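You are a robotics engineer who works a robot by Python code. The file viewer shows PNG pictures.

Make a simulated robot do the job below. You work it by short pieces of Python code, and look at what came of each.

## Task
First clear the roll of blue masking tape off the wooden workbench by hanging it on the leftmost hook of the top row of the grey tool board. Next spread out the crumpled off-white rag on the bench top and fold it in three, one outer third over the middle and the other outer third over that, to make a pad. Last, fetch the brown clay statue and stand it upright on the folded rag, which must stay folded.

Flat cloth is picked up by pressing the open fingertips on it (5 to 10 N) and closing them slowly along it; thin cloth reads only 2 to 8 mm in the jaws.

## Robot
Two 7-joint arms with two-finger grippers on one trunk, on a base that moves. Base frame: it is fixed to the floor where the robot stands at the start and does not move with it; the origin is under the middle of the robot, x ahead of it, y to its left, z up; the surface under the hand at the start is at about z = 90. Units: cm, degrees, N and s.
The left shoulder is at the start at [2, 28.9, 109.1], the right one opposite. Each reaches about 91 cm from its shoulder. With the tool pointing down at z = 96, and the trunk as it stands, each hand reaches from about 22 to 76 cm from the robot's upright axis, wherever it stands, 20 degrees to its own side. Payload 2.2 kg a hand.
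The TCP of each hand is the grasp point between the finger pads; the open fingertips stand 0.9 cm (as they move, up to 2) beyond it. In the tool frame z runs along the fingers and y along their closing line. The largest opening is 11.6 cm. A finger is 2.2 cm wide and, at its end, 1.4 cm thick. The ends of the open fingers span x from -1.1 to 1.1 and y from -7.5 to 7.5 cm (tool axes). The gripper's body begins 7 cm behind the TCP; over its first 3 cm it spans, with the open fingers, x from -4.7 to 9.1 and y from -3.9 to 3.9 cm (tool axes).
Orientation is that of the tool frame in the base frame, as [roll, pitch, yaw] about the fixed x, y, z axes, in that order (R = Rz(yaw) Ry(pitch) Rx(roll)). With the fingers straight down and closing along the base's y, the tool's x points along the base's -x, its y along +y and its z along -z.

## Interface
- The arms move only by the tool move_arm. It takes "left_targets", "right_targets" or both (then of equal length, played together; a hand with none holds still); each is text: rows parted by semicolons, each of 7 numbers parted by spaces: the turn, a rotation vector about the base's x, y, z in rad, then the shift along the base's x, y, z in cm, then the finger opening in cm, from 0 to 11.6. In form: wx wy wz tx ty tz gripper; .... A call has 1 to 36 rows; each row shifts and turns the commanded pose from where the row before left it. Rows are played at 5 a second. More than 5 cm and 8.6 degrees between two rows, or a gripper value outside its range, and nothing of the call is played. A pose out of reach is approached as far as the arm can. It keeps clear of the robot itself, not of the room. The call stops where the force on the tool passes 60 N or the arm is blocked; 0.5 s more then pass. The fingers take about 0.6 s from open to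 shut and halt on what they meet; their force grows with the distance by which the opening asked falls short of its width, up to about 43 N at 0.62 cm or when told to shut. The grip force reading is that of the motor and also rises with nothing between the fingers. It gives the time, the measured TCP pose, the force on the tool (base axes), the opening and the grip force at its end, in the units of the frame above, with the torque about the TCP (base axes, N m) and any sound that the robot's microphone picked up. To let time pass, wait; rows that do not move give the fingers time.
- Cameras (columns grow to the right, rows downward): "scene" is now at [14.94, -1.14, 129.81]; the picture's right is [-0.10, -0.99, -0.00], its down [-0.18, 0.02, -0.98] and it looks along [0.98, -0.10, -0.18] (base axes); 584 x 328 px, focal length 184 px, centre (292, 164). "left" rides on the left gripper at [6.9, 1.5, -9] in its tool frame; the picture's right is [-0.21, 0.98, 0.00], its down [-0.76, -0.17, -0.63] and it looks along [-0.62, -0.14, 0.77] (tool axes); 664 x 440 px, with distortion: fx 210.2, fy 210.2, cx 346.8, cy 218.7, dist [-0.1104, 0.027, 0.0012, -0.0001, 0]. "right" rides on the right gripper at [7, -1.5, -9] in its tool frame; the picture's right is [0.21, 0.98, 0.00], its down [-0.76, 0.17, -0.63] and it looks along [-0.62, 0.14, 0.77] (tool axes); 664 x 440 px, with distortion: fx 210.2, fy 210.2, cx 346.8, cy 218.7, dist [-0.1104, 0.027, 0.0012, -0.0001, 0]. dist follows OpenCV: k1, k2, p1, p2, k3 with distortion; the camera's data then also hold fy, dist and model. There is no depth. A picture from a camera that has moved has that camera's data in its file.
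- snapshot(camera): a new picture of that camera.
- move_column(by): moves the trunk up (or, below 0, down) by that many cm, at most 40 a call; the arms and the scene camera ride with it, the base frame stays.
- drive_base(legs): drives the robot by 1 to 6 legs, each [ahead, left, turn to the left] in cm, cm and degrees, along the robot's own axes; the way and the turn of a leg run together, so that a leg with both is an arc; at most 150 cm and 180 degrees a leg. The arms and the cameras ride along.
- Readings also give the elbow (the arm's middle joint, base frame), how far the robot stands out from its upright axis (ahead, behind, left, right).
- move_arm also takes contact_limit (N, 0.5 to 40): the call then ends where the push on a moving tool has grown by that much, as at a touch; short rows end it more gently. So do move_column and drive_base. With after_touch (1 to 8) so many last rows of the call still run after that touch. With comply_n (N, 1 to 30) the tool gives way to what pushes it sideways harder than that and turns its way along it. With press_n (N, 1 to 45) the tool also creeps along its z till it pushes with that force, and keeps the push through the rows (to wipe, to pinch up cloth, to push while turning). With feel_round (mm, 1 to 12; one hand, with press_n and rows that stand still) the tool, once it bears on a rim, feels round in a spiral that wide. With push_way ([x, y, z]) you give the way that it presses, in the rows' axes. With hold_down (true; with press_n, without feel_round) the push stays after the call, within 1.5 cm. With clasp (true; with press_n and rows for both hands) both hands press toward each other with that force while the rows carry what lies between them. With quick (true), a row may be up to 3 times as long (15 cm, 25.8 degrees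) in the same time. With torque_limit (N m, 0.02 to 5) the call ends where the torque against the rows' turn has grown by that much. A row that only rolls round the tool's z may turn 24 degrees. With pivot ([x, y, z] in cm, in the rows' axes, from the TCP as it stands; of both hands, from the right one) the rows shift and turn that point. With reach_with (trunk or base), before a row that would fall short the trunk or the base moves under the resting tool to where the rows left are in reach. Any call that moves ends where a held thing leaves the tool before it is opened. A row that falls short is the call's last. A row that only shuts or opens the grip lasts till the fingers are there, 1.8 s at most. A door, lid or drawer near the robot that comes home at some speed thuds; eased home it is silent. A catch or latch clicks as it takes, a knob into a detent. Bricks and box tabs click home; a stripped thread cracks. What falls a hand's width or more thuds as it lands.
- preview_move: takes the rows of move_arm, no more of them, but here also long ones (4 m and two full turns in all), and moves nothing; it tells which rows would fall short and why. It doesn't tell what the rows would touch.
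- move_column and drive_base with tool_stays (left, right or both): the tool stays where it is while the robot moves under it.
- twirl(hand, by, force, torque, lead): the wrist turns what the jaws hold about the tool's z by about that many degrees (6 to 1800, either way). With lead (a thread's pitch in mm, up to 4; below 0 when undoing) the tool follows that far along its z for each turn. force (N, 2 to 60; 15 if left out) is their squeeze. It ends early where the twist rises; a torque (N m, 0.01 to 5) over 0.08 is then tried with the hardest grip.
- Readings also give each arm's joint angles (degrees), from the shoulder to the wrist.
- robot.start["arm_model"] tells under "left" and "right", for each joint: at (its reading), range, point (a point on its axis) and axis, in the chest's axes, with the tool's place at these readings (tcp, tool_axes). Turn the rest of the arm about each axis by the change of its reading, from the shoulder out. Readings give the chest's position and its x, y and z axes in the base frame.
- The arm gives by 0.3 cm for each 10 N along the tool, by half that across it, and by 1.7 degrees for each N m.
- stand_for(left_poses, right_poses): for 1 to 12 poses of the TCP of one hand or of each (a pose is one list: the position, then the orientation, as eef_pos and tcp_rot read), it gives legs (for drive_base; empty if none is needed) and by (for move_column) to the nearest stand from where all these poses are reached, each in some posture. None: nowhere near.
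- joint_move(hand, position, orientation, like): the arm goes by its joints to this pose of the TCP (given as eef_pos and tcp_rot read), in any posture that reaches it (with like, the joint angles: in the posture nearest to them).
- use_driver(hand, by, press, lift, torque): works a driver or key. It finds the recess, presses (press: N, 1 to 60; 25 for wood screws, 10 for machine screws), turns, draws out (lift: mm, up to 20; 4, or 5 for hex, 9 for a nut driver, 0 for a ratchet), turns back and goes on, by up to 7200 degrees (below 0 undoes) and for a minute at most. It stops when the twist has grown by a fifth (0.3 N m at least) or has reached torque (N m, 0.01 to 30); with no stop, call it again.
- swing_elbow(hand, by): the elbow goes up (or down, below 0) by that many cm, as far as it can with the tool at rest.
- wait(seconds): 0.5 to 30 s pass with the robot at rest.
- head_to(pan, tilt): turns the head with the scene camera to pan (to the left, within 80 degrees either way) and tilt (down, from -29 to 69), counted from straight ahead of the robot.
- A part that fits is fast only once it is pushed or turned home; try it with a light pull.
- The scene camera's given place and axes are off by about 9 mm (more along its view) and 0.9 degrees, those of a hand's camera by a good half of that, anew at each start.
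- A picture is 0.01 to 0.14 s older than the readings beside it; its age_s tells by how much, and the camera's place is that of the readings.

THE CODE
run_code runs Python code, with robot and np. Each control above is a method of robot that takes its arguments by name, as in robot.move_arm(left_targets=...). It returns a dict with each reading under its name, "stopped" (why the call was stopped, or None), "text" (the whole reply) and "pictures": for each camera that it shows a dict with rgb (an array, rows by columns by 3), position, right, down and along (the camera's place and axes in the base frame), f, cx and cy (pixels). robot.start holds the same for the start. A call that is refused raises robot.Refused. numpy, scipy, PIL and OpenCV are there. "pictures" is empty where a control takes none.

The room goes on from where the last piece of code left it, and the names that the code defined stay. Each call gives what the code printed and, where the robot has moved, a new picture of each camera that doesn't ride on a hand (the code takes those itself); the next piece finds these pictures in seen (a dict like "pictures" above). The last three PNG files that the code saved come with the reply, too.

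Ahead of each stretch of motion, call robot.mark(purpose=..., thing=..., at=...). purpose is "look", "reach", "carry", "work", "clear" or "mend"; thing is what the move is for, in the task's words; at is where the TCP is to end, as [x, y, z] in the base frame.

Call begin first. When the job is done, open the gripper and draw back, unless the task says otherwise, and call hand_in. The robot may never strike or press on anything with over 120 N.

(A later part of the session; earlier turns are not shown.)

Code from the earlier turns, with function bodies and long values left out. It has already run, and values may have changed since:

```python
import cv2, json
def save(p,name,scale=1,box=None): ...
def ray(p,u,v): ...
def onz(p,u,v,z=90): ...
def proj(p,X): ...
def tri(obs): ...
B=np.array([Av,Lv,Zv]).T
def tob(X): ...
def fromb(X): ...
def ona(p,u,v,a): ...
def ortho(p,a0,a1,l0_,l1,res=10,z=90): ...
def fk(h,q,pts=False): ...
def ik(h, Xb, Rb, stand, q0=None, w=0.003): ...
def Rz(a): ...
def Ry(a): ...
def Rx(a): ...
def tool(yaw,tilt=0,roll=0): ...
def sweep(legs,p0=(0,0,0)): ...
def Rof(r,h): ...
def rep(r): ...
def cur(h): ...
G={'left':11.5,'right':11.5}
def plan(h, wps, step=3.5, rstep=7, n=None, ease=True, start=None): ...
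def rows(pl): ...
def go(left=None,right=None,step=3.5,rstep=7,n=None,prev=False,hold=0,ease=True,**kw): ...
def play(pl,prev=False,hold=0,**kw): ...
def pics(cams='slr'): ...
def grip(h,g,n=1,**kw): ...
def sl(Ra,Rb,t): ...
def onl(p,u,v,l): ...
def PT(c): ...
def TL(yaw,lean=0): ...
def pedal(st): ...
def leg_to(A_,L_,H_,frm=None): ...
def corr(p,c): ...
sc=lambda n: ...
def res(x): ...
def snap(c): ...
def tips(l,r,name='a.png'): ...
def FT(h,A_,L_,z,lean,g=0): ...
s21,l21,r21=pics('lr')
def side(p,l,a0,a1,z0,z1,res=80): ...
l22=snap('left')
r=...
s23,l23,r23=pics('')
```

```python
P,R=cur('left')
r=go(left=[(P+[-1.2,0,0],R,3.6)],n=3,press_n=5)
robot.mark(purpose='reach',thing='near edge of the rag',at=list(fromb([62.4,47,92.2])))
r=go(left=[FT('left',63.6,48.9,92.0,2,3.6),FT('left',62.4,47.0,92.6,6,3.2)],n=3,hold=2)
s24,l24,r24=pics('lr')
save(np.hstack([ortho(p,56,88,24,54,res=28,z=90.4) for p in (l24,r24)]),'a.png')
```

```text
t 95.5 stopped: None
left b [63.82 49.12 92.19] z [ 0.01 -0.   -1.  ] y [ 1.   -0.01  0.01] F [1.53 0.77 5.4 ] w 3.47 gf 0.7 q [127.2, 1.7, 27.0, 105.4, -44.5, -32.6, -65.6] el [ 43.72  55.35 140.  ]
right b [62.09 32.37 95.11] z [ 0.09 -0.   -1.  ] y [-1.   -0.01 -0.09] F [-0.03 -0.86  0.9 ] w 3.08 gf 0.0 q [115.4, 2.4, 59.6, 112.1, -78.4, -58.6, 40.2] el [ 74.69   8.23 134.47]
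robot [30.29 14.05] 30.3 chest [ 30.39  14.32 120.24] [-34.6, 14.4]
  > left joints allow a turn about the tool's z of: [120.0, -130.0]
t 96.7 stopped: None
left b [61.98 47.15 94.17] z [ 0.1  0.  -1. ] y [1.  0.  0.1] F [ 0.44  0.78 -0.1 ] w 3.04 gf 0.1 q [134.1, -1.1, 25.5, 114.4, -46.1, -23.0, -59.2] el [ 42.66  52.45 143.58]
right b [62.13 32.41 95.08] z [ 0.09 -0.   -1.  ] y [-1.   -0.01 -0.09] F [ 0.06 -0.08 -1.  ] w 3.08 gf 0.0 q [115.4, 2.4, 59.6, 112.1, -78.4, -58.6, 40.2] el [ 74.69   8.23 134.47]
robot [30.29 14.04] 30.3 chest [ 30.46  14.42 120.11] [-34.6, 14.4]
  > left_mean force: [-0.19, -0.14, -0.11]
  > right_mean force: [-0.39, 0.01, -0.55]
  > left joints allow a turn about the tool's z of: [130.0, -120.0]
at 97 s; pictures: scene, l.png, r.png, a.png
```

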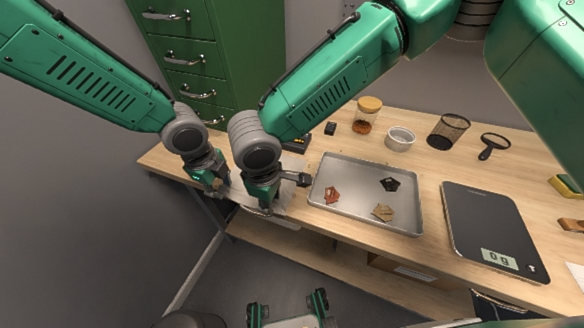

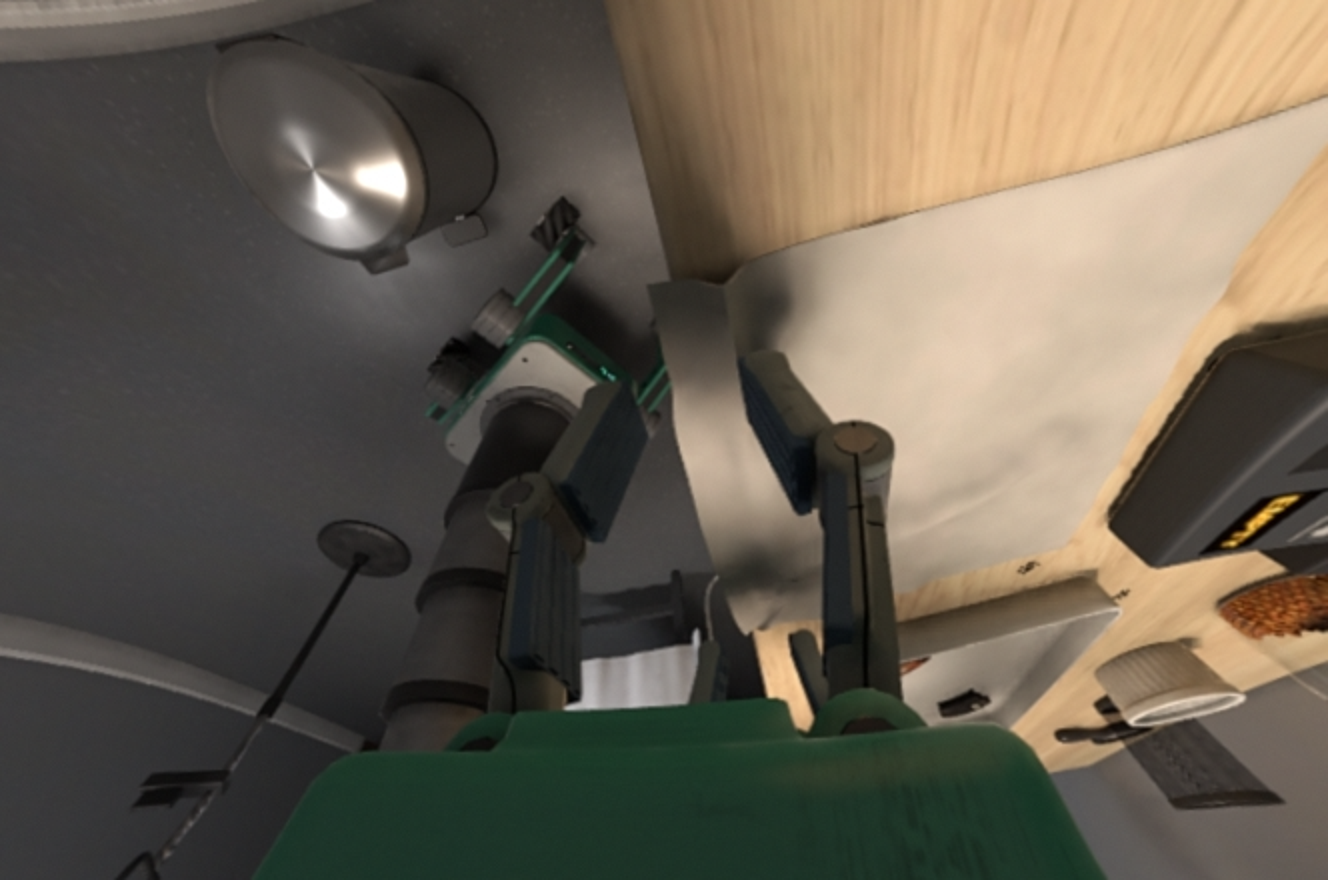

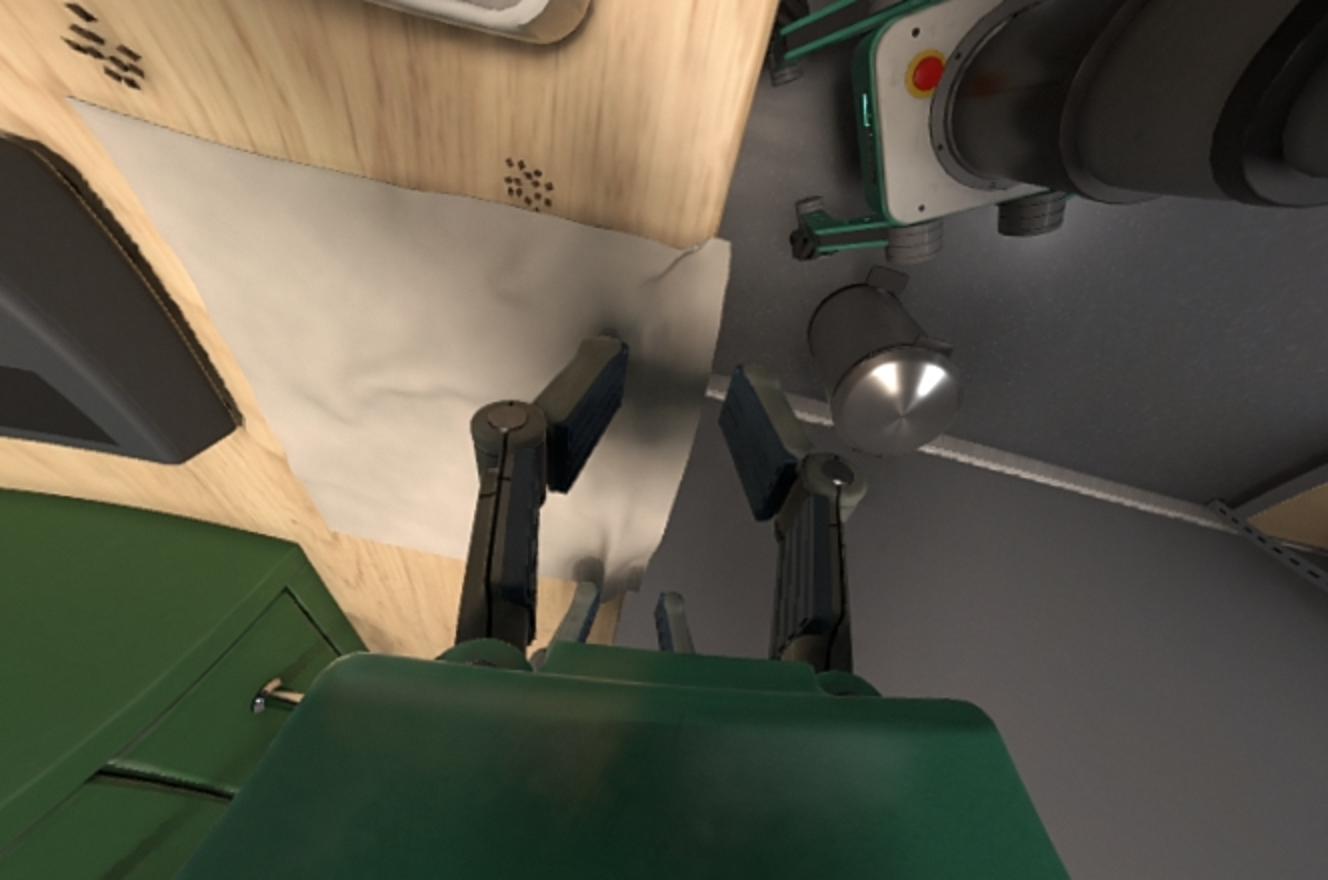

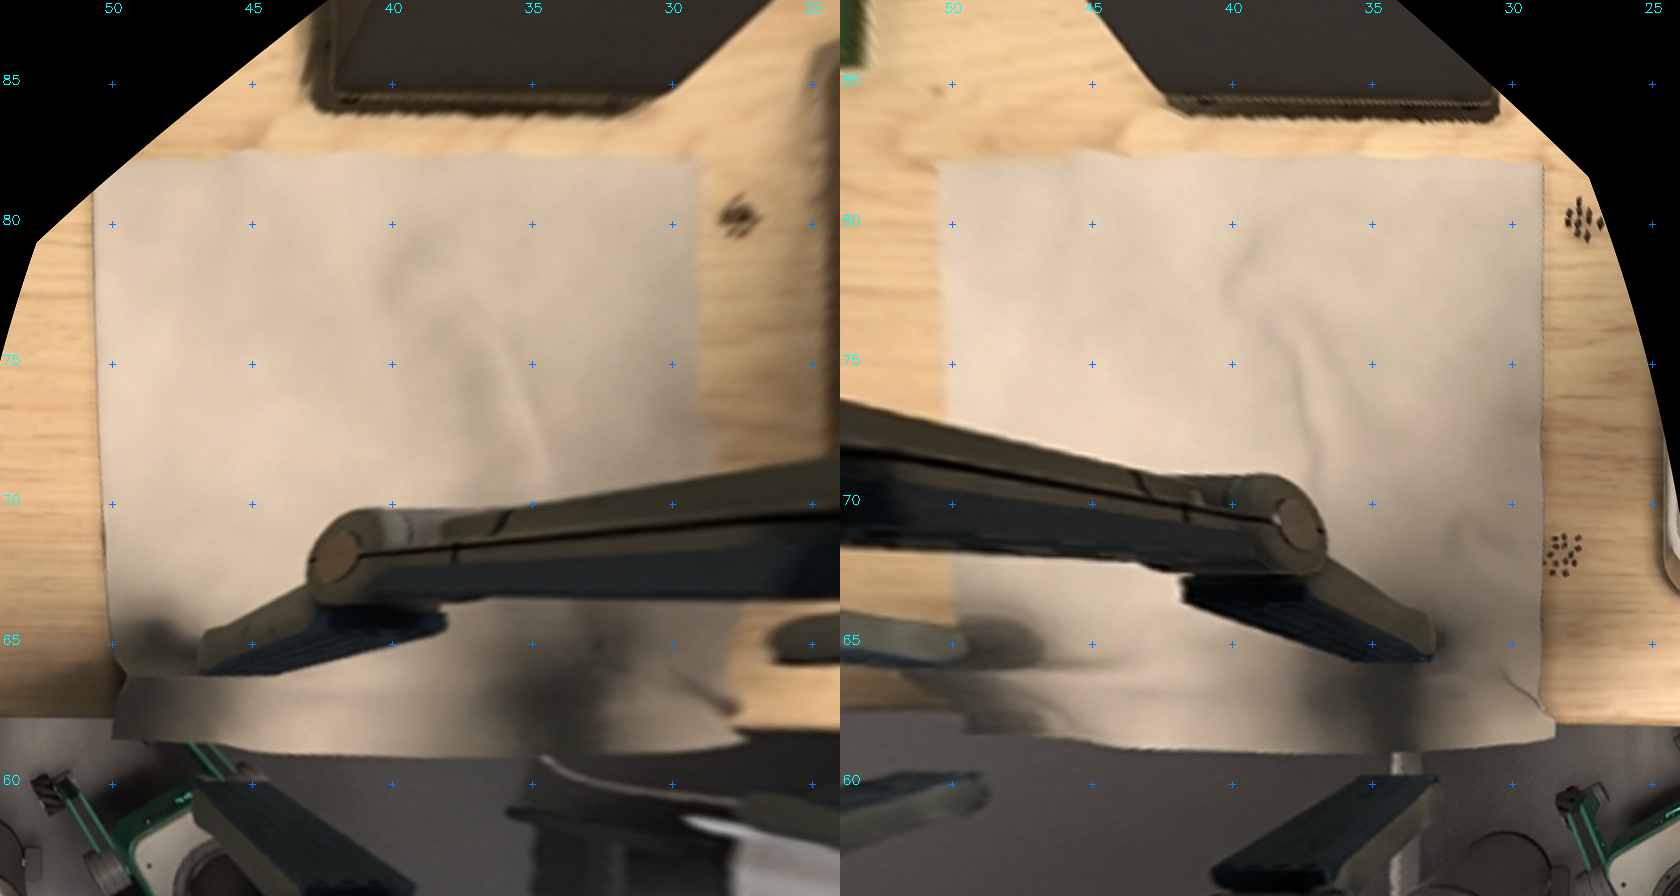

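```python
wl=[FT('left',62.1,47.0,91.6,22,3.1),FT('left',61.95,46.8,90.15,25,3.1)]
wr=[FT('right',61.9,32.3,91.6,22,3.1),FT('right',61.75,32.3,90.15,25,3.1)]
r=go(left=wl,right=wr,n=6,prev=True)
if 'every row' in r['text']:
    r=go(left=wl,right=wr,n=6,contact_limit=6)
    r=grip(['left','right'],3.1,4,press_n=5)
    s25,l25,r25=pics('');tips(l25,r25)
```

```text
every row is in reach
t 99.9 stopped: None
left b [61.27 46.81 91.77] z [ 0.42 -0.   -0.91] y [0.91 0.   0.42] F [-0.94  0.33 -1.4 ] w 3.04 gf 0.1 q [135.0, -8.9, 17.1, 127.2, 1.5, 17.1, -104.7] el [ 44.33  48.28 143.58]
right b [61.1  32.19 91.8 ] z [ 0.42  0.   -0.91] y [-0.91  0.   -0.42] F [-0.08 -0.06  0.1 ] w 3.08 gf 0.1 q [119.5, -13.8, 53.0, 114.5, -91.7, -61.6, 62.7] el [ 67.57  15.65 136.03]
robot [30.29 14.05] 30.3 chest [ 30.47  14.4  120.22] [-34.6, 14.4]
  > left joints allow a turn about the tool's z of: [50.0, -360.0]
  > right joints allow a turn about the tool's z of: [110.0, -230.0]
t 101.3 stopped: None
left b [61.51 46.78 91.15] z [ 0.42 -0.   -0.91] y [0.91 0.   0.42] F [ 0.3  -0.64 -0.2 ] w 3.04 gf 0.1 q [134.0, -9.2, 16.9, 126.3, 1.4, 17.3, -104.6] el [ 44.54  48.22 142.82]
right b [61.19 32.3  91.22] z [ 0.42  0.   -0.91] y [-0.91  0.   -0.42] F [0.19 0.25 0.3 ] w 3.08 gf 0.1 q [118.9, -14.1, 52.2, 114.1, -92.3, -61.1, 63.0] el [ 67.8   15.93 135.28]
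robot [30.29 14.05] 30.3 chest [ 30.48  14.38 120.22] [-34.6, 14.4]
  > left_mean force: [0.06, 0.11, -0.39]
  > right_mean force: [0.13, 0.33, 0.11]
  > left joints allow a turn about the tool's z of: [40.0, -360.0]
  > right joints allow a turn about the tool's z of: [110.0, -230.0]
at 102 s; pictures: scene, a.png
```

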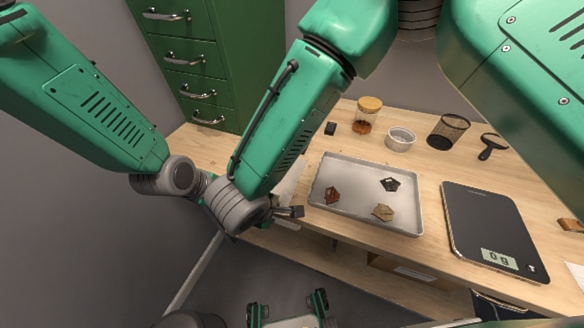

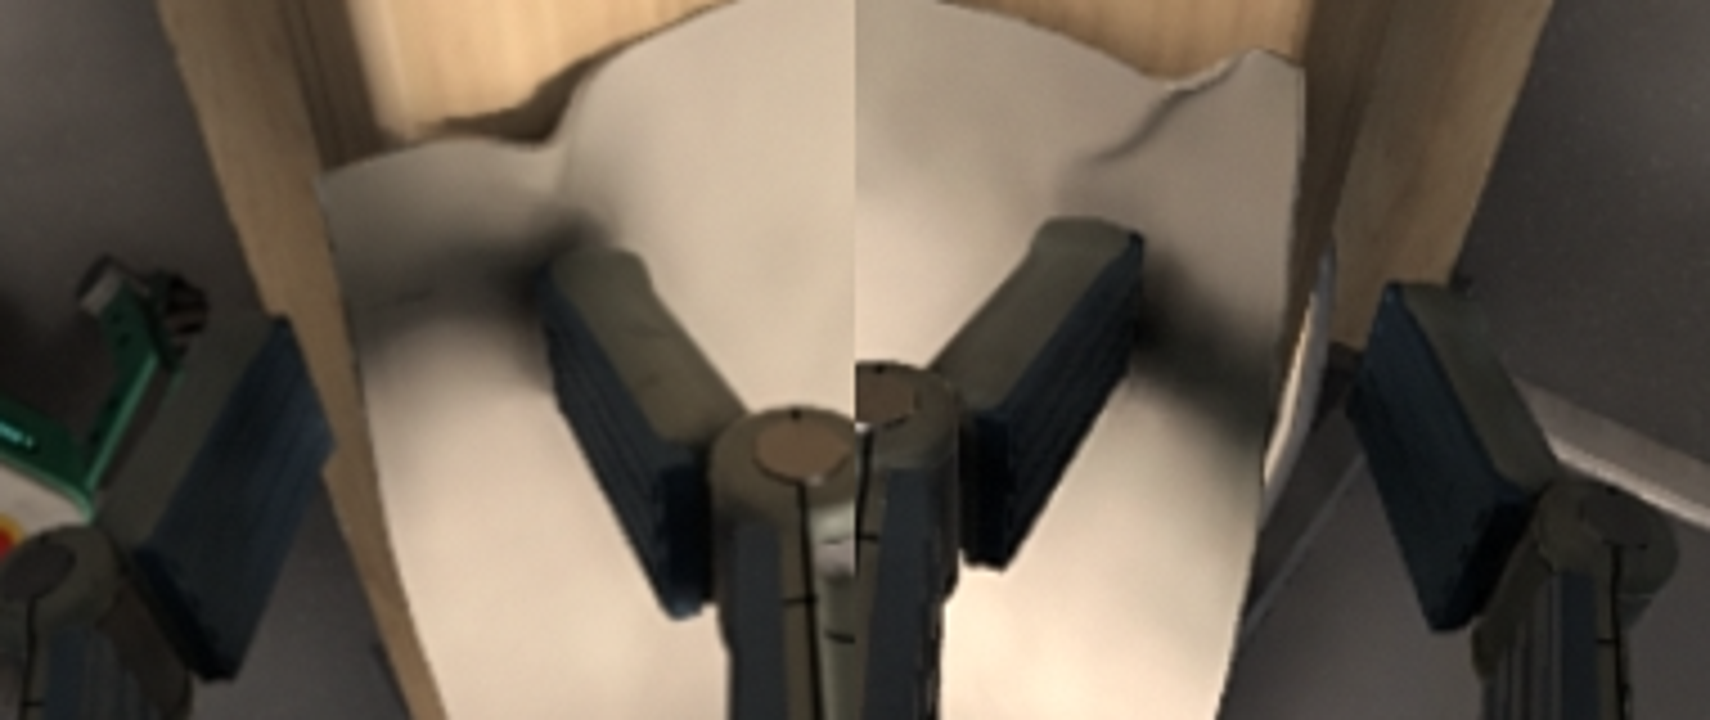

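```python
pl={}
for h,da in (('left',0.2),('right',0.45)):
    P,R=cur(h);d=np.array([da,0,0.55])
    pl[h]=[(P,R,3.1)]*4+[(P+d*t,R,g) for t,g in ((.1,2.3),(.3,1.5),(.55,.7),(.8,0),(1,0))]
r=play(pl,hold=2,press_n=5)
s26,l26,r26=pics('');tips(l26,r26)
```

```text
t 104.2 stopped: None
left b [61.87 46.68 91.62] z [ 0.42 -0.   -0.91] y [ 0.91 -0.    0.42] F [-1.08  0.36  4.6 ] w 0.15 gf 42.9 q [134.5, -9.0, 17.0, 126.0, 1.0, 16.6, -104.6] el [ 44.58  48.19 143.17]
right b [61.63 32.29 91.84] z [ 0.43 -0.   -0.9 ] y [-0.9   0.   -0.43] F [-1.52  0.31  5.1 ] w 0.16 gf 42.8 q [119.7, -13.6, 52.3, 114.1, -91.8, -61.1, 62.1] el [ 67.64  15.22 135.98]
robot [30.28 14.04] 30.3 chest [ 30.31  14.29 120.26] [-34.6, 14.4]
  > left_mean force: [-0.58, 1.36, 4.47]
  > right_mean force: [-0.81, 0.75, 5.03]
  > left joints allow a turn about the tool's z of: [50.0, -360.0]
  > right joints allow a turn about the tool's z of: [110.0, -230.0]
at 104 s; pictures: scene, a.png
```

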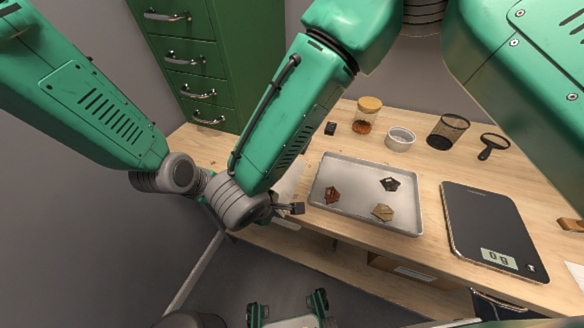

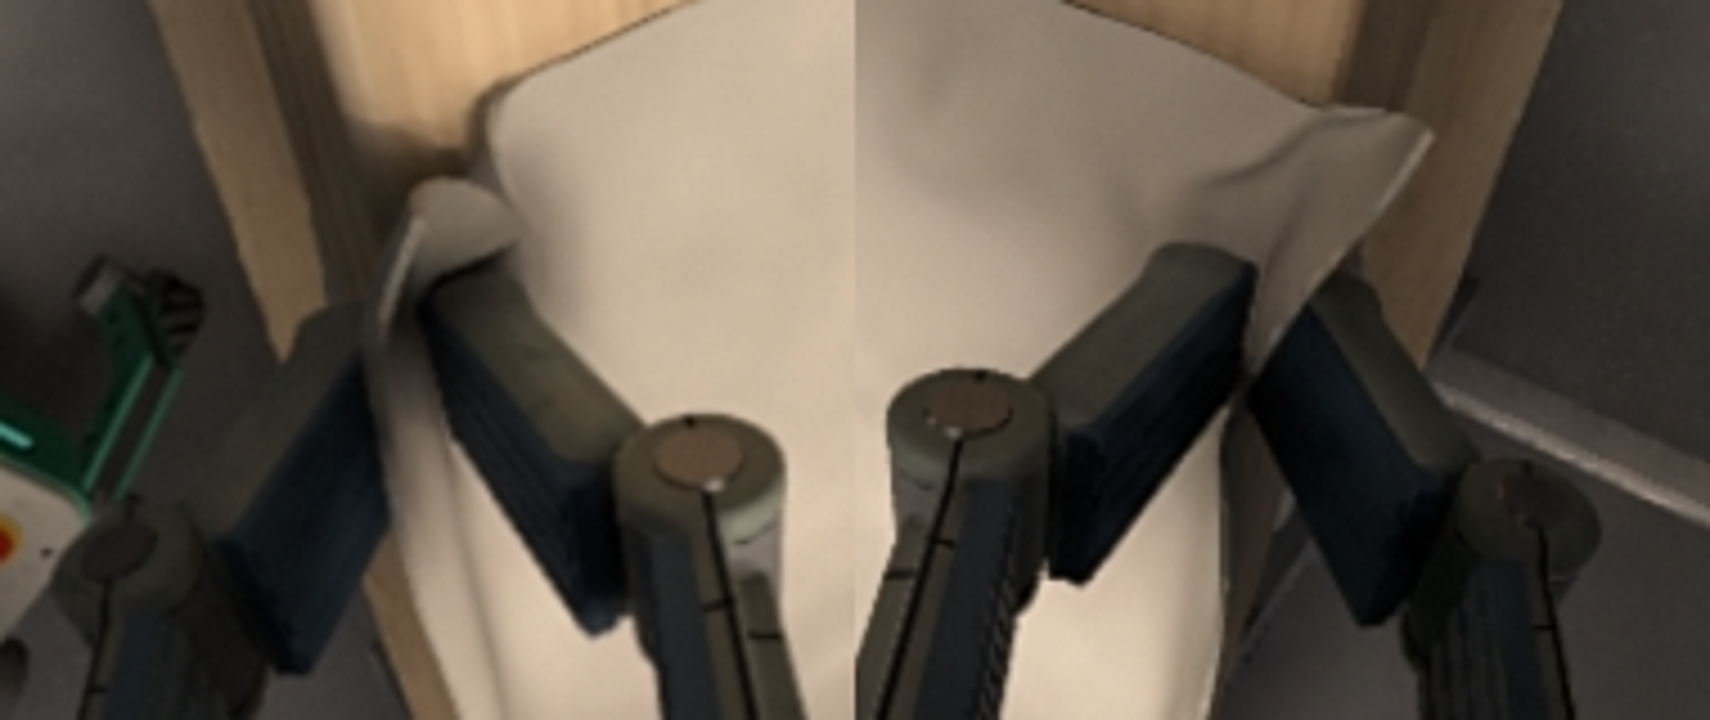

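```python
arc=[(61.7,91.2,25),(60.7,91.9,22),(62.0,93.7,12),(64.5,94.7,0),(67.2,94.3,-11),(69.0,92.9,-21),(69.7,91.7,-28)]
wl=[FT('left',a+(0.15 if a<65 else -0.15),46.75,z,ln) for a,z,ln in arc]
wr=[FT('right',a-(0.15 if a<65 else -0.15),32.3,z,ln) for a,z,ln in arc]
robot.mark(purpose='work',thing='near third of the rag',at=list(fromb(wr[-1][0])))
r=go(left=wl,right=wr,step=1.0,rstep=4,prev=True)
if 'every row' in r['text']:
    r=go(left=wl,right=wr,step=1.0,rstep=4)
    s27,l27,r27=pics('lr')
    save(np.hstack([ortho(p,56,88,24,54,res=20,z=90.4) for p in (s27,l27,r27)]),'a.png')
```

```text
every row is in reach
t 109.0 stopped: None
left b [70.39 46.79 93.03] z [-0.47  0.01 -0.88] y [ 0.88  0.   -0.47] F [-0.25 -0.17 -0.4 ] w 0.15 gf 42.8 q [112.3, -17.2, 18.9, 61.8, -14.1, -78.5, -88.3] el [ 51.58  46.71 130.55]
right b [70.89 32.31 93.02] z [-0.48  0.01 -0.88] y [-0.88 -0.    0.48] F [-0.5   0.39  0.3 ] w 0.09 gf 42.9 q [96.5, 18.8, 67.0, 88.5, -52.6, -68.1, -4.0] el [ 81.46   0.27 123.32]
robot [30.29 14.05] 30.3 chest [ 30.72  14.29 120.2 ] [-34.6, 14.4]
  > left joints allow a turn about the tool's z of: [100.0, -40.0]
  > right joints allow a turn about the tool's z of: [230.0, -170.0]
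at 110 s; pictures: scene, l.png, r.png, a.png
```

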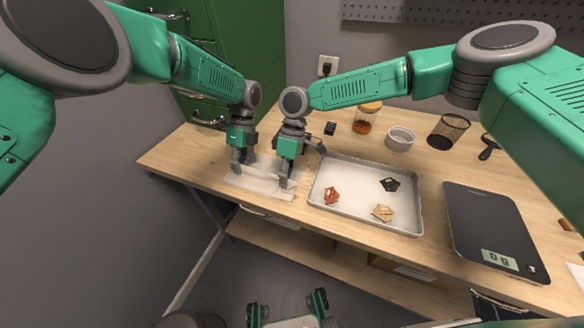

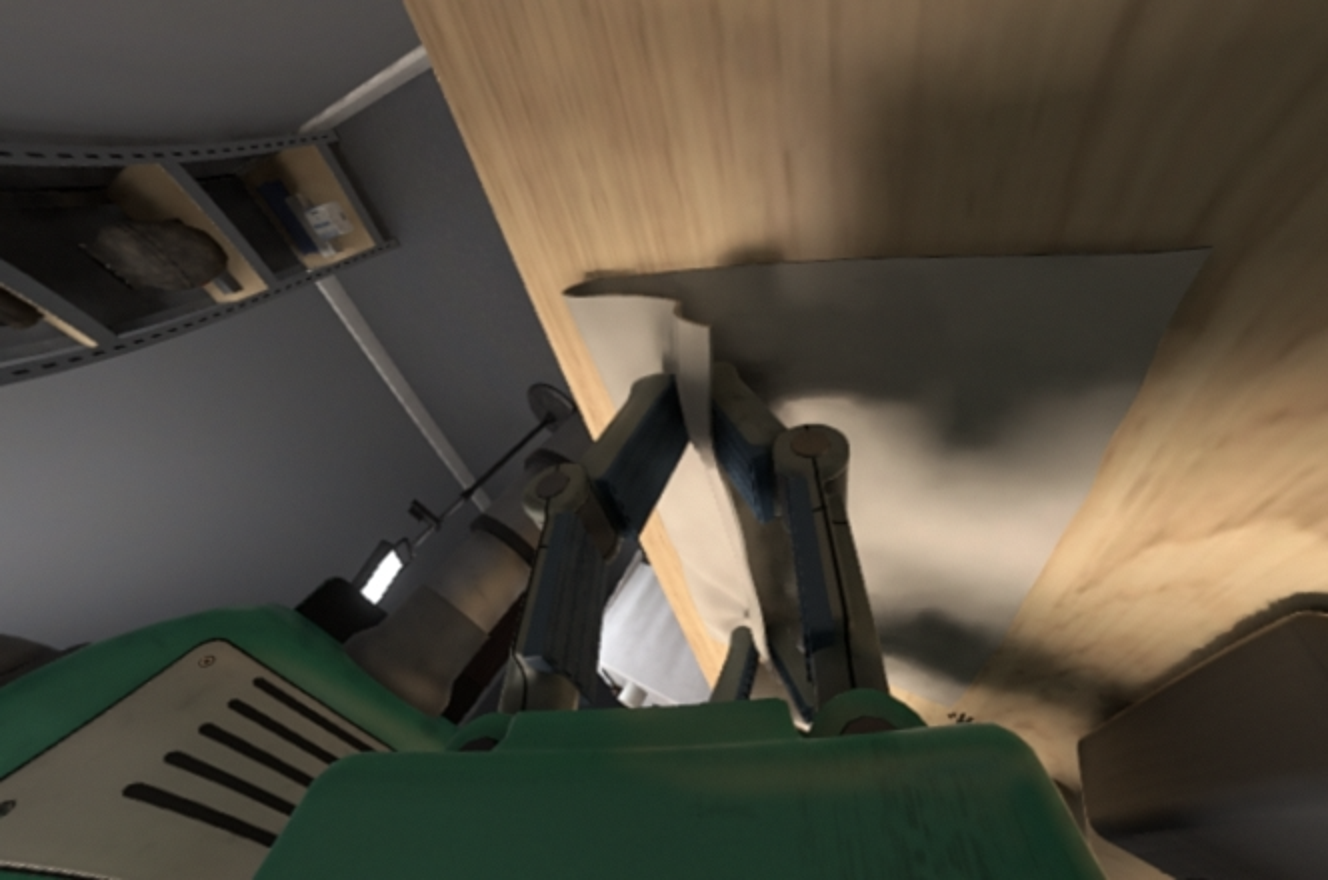

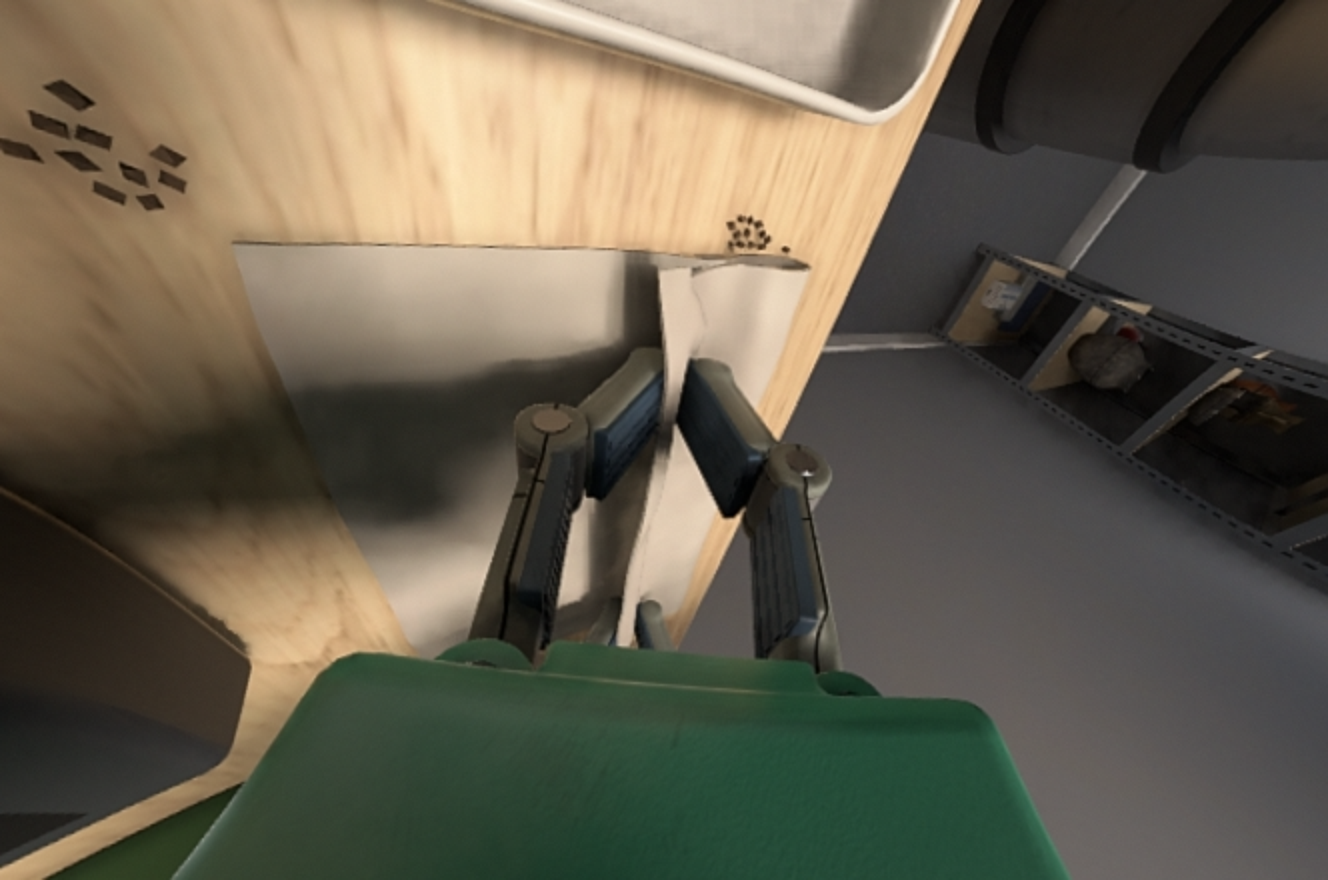

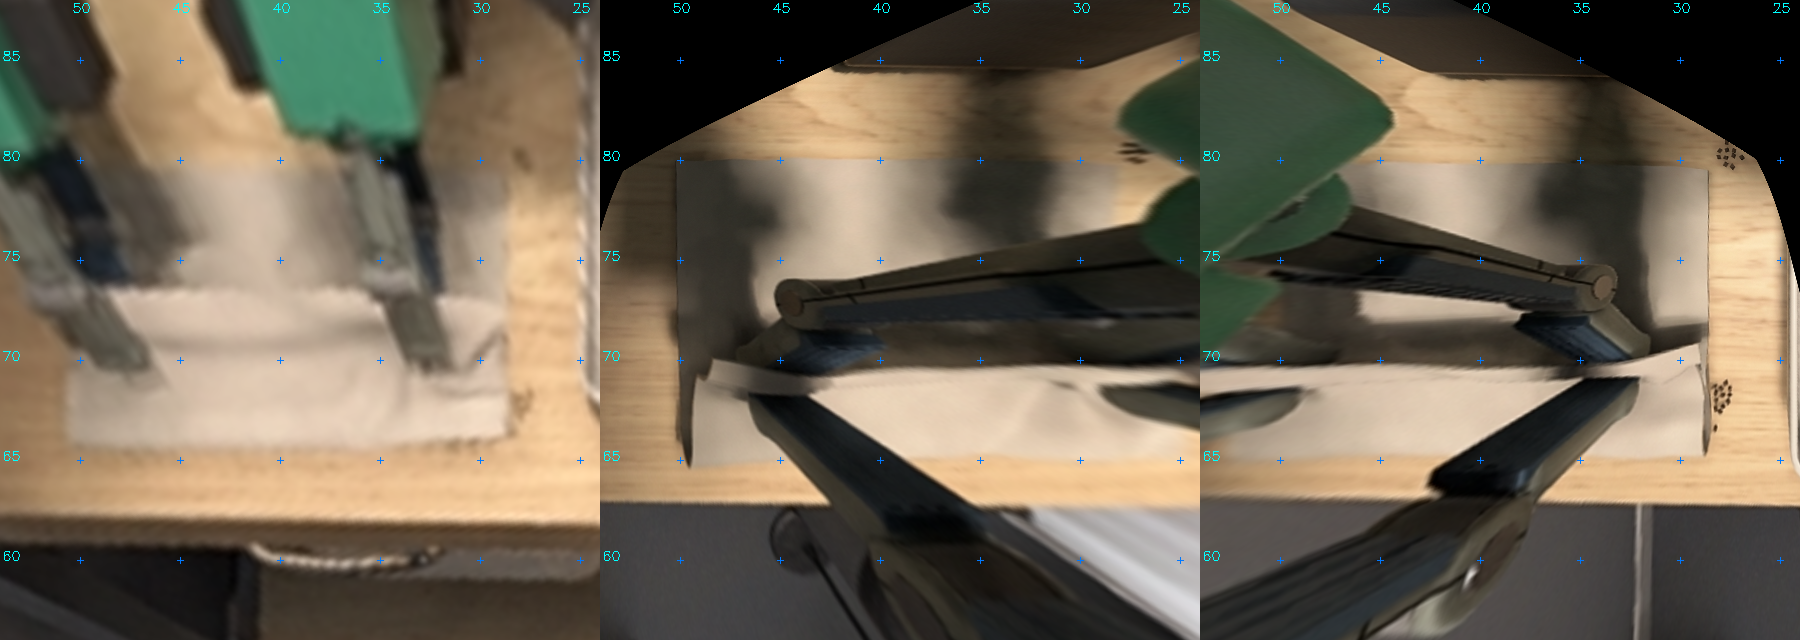

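```python
pl={}
for h,L_,da in (('left',46.75,0.3),('right',32.3,0.1)):
    P,R=cur(h)
    pl[h]=[(P,R,0),FT(h,69.75+da,L_,91.7,-27,0),FT(h,69.9+da,L_,91.8,-26,1.5),FT(h,70.0+da,L_,92.1,-24,2.6),FT(h,70.1+da,L_,92.1,-22,2.6),FT(h,70.3+da,L_,92.1,-20,2.6)]
    pl[h]+=plan(h,[FT(h,72.3,L_,91.7,-12,2.6),FT(h,74.5,L_,91.3,-4,2.6),FT(h,77,L_,91.9,-2,2.6),FT(h,78.7,L_,92.3,-2,2.6)],n=9,start=pl[h][-1][:2])[1:]
    pl[h]=pl[h][:4]+[(p,R,2.6) for p,R,g in pl[h][4:]]
robot.mark(purpose='reach',thing='far edge of the rag',at=list(fromb([78.7,32.3,92.2])))
r=play(pl)
s28,l28,r28=pics('lr')
save(np.hstack([ortho(p,56,88,24,54,res=20,z=90.4) for p in (s28,l28,r28)]),'a.png')
```

```text
t 112.9 stopped: None
left b [78.79 46.7  94.07] z [-0.04 -0.   -1.  ] y [ 1.   -0.   -0.04] F [0.11 0.19 0.3 ] w 2.45 gf 0.0 q [115.8, -13.8, 24.3, 64.9, -20.2, -55.0, -85.0] el [ 50.41  48.08 132.97]
right b [78.85 32.21 94.1 ] z [-0.04 -0.   -1.  ] y [-1.    0.01  0.04] F [0.8  0.41 0.3 ] w 2.43 gf 0.0 q [107.8, 15.2, 57.0, 91.5, -69.4, -62.5, 6.3] el [ 79.74   1.61 129.79]
robot [30.29 14.04] 30.3 chest [ 30.71  14.27 120.22] [-34.6, 14.4]
  > left joints allow a turn about the tool's z of: [100.0, -60.0]
  > right joints allow a turn about the tool's z of: [210.0, -180.0]
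at 113 s; pictures: scene, l.png, r.png, a.png
```

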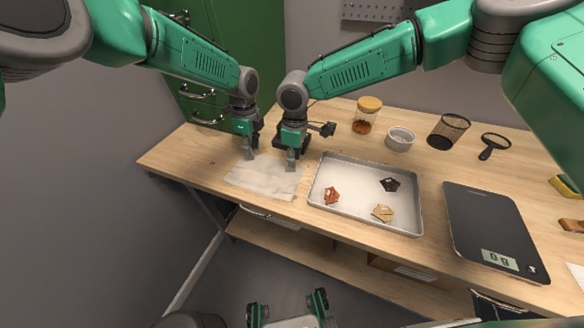

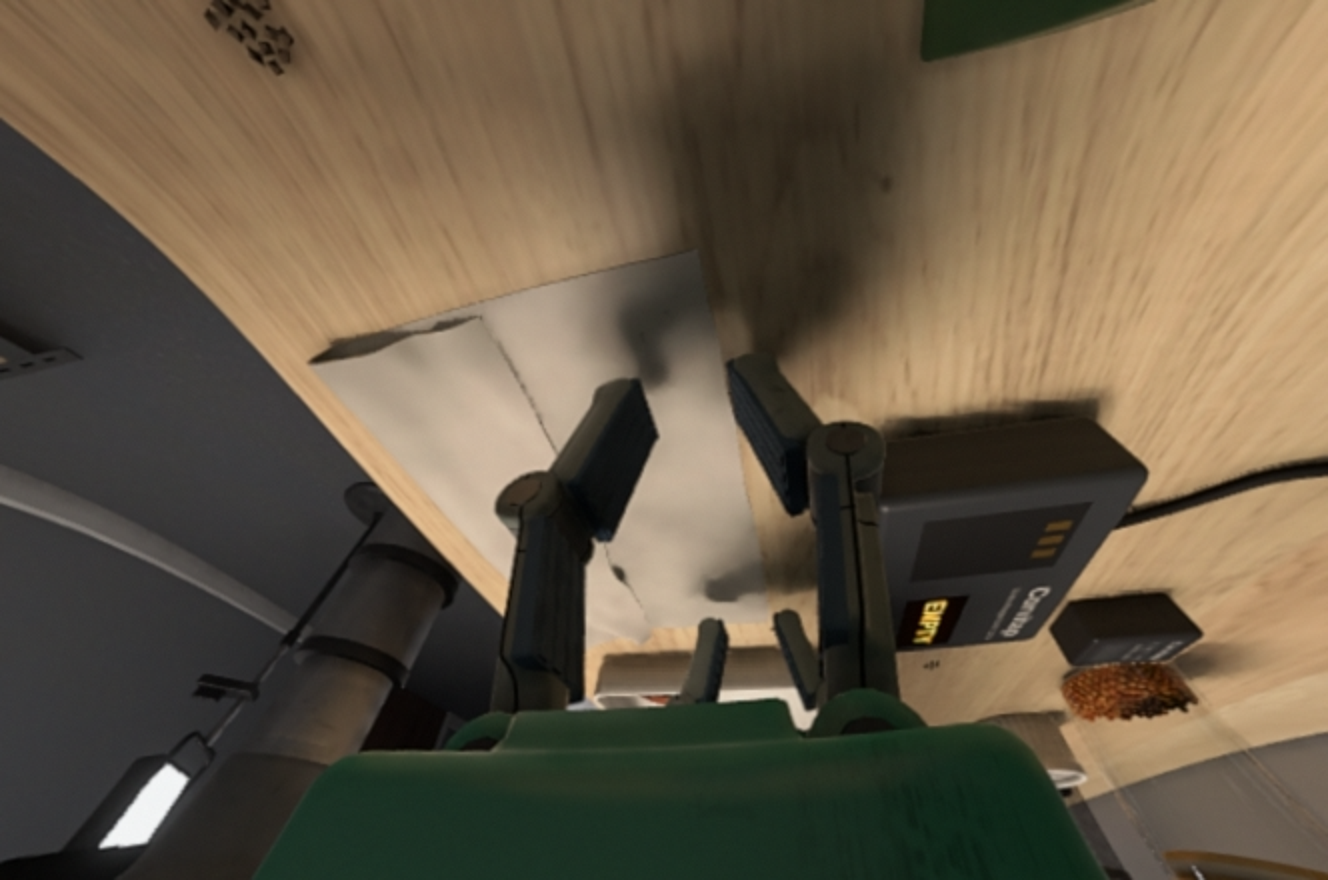

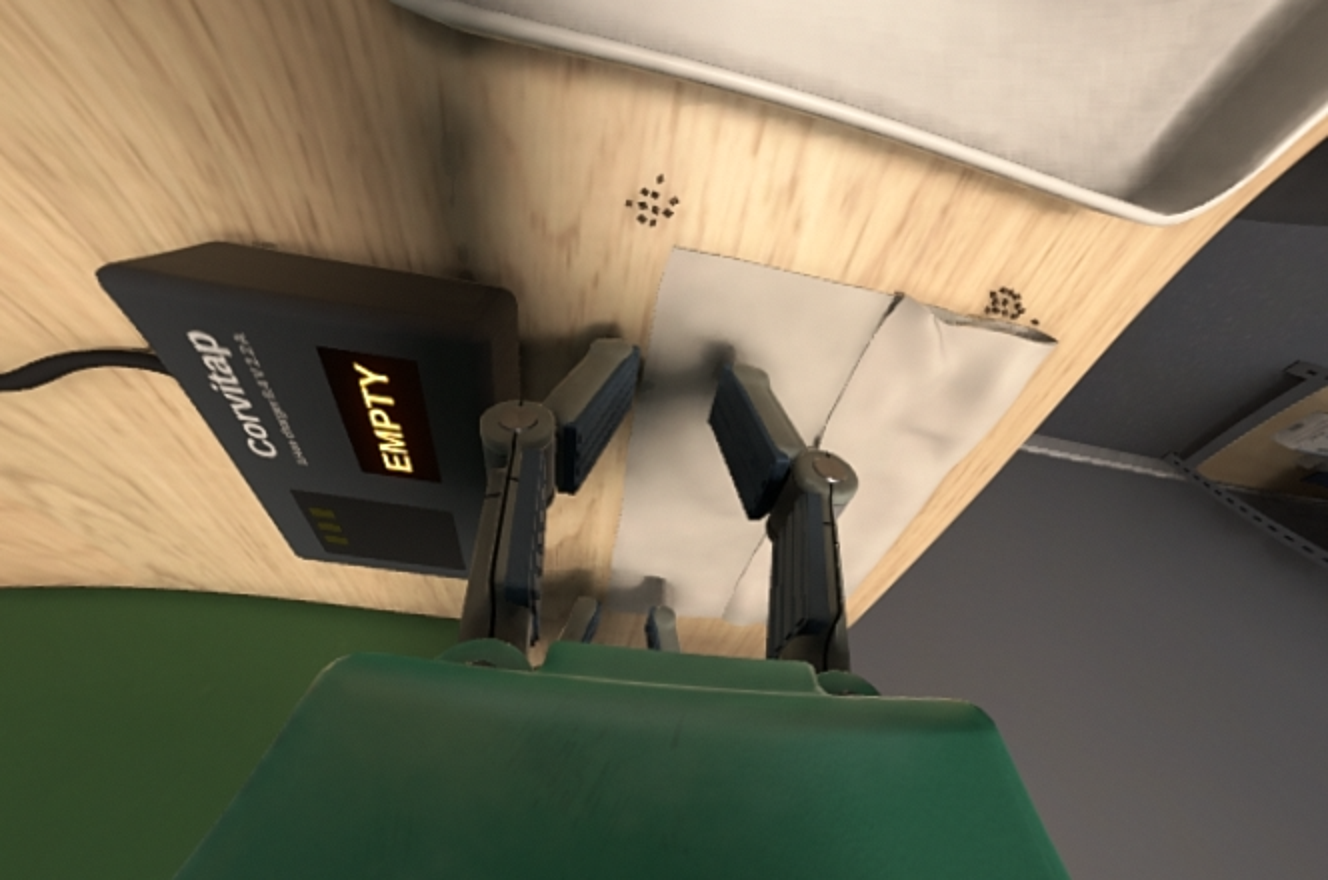

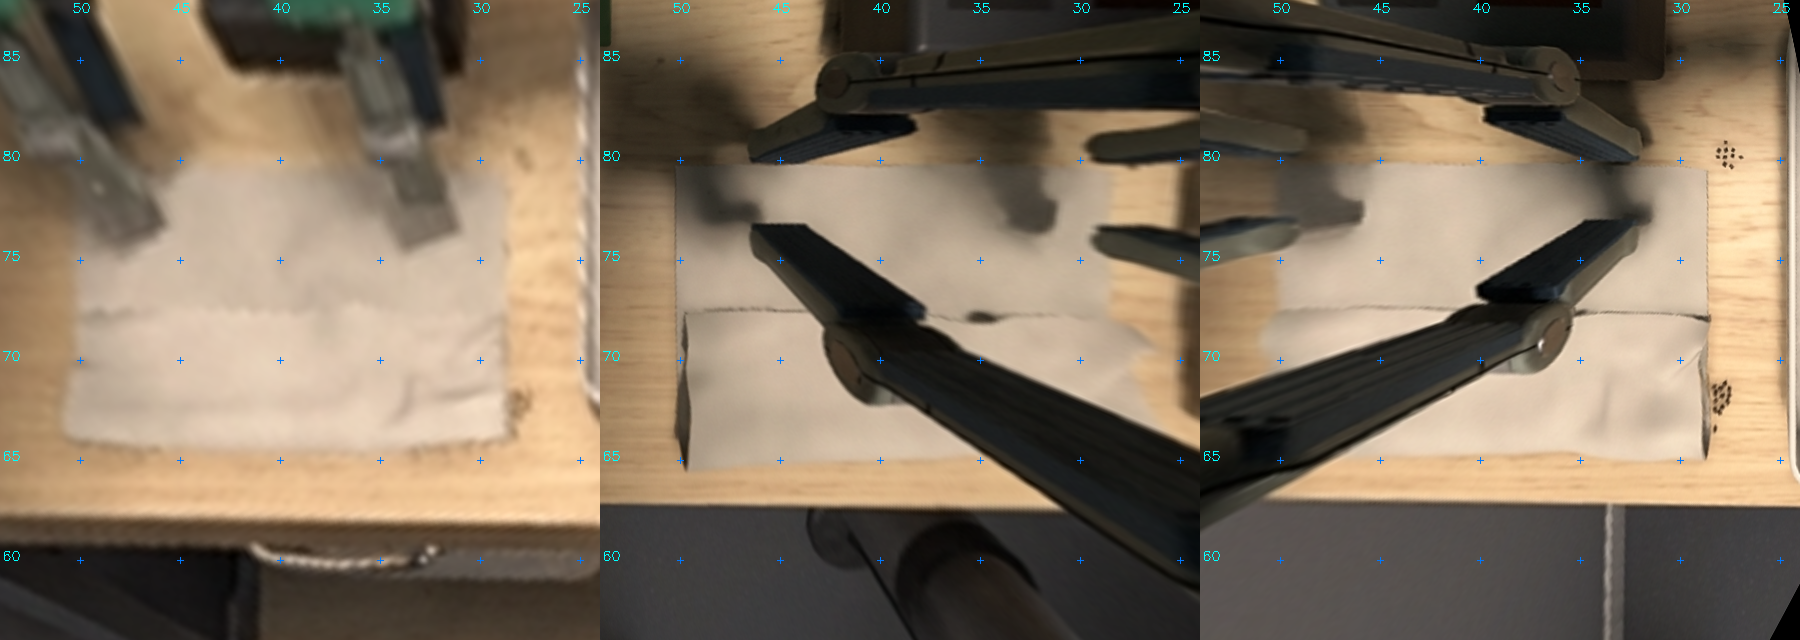

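```python
r=go(left=[FT('left',78.7,46.75,90.7,-1,2.6)],right=[FT('right',78.6,32.3,90.7,-1,2.6)],n=3)
r=grip(['left','right'],2.6,5,press_n=6)
pl={}
for h in ('left','right'):
    P,R=cur(h);d=np.array([0.3,0,0])
    pl[h]=[(P,R,2.6)]*2+[(P+d*t,R,g) for t,g in ((.2,2.0),(.4,1.4),(.6,.7),(.8,0),(1,0))]
s29,l29,r29=pics('');tips(l29,r29,'b.png')
r=play(pl,hold=2,press_n=6)
s30,l30,r30=pics('');tips(l30,r30)
```

```text
t 113.9 stopped: None
left b [78.86 46.72 92.37] z [-0.01  0.   -1.  ] y [ 1.   -0.   -0.01] F [ 0.19 -0.11 -0.5 ] w 2.45 gf 0.0 q [115.1, -13.8, 23.7, 66.3, -20.8, -51.5, -84.5] el [ 50.67  48.06 132.25]
right b [78.51 32.17 92.43] z [-0.01  0.   -1.  ] y [-1.   -0.    0.01] F [-0.14 -0.69  0.6 ] w 2.43 gf 0.0 q [106.8, 14.5, 56.2, 92.3, -72.4, -60.8, 8.5] el [ 79.68   1.95 129.11]
robot [30.29 14.05] 30.3 chest [ 30.6   14.14 120.08] [-34.6, 14.4]
  > left joints allow a turn about the tool's z of: [100.0, -60.0]
  > right joints allow a turn about the tool's z of: [210.0, -180.0]
t 115.1 stopped: None
left b [78.65 46.75 92.14] z [-0.02  0.   -1.  ] y [ 1.   -0.   -0.02] F [-1.75 -0.44  5.7 ] w 2.45 gf 0.0 q [114.5, -13.8, 23.6, 65.8, -20.8, -51.6, -84.6] el [ 50.71  48.02 131.94]
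right b [78.47 32.37 92.13] z [-0.01  0.01 -1.  ] y [-1.   -0.    0.01] F [-1.89 -0.05  5.3 ] w 2.43 gf 0.1 q [106.4, 14.3, 56.0, 91.9, -72.4, -60.4, 8.3] el [ 80.01   2.34 128.61]
robot [30.29 14.05] 30.3 chest [ 30.4   14.18 120.17] [-34.6, 14.4]
  > left_mean force: [-0.81, -0.13, 3.96]
  > right_mean force: [-0.14, 0.29, 3.63]
  > left joints allow a turn about the tool's z of: [100.0, -60.0]
  > right joints allow a turn about the tool's z of: [210.0, -180.0]
t 130.0 stopped: None
left b [79.05 46.87 92.06] z [-0.01 -0.   -1.  ] y [ 1.    0.   -0.01] F [-1.39 -0.44  6.1 ] w 0.21 gf 42.4 q [114.0, -13.9, 23.6, 64.9, -20.8, -51.8, -84.6] el [ 50.87  48.25 131.5 ]
right b [78.73 32.46 91.96] z [-0.01  0.   -1.  ] y [-1.   -0.    0.01] F [-0.31 -0.08  7.3 ] w 0.17 gf 42.7 q [106.5, 14.0, 55.6, 91.1, -71.6, -60.3, 7.4] el [ 79.44   2.32 128.87]
robot [30.29 14.05] 30.3 chest [ 30.39  14.16 120.17] [-34.6, 14.4]
  > left_mean force: [-1.01, -0.54, 6.4]
  > right_mean force: [-0.7, 0.92, 5.82]
  > left joints allow a turn about the tool's z of: [100.0, -60.0]
  > right joints allow a turn about the tool's z of: [210.0, -180.0]
at 130 s; pictures: scene, b.png, a.png
```

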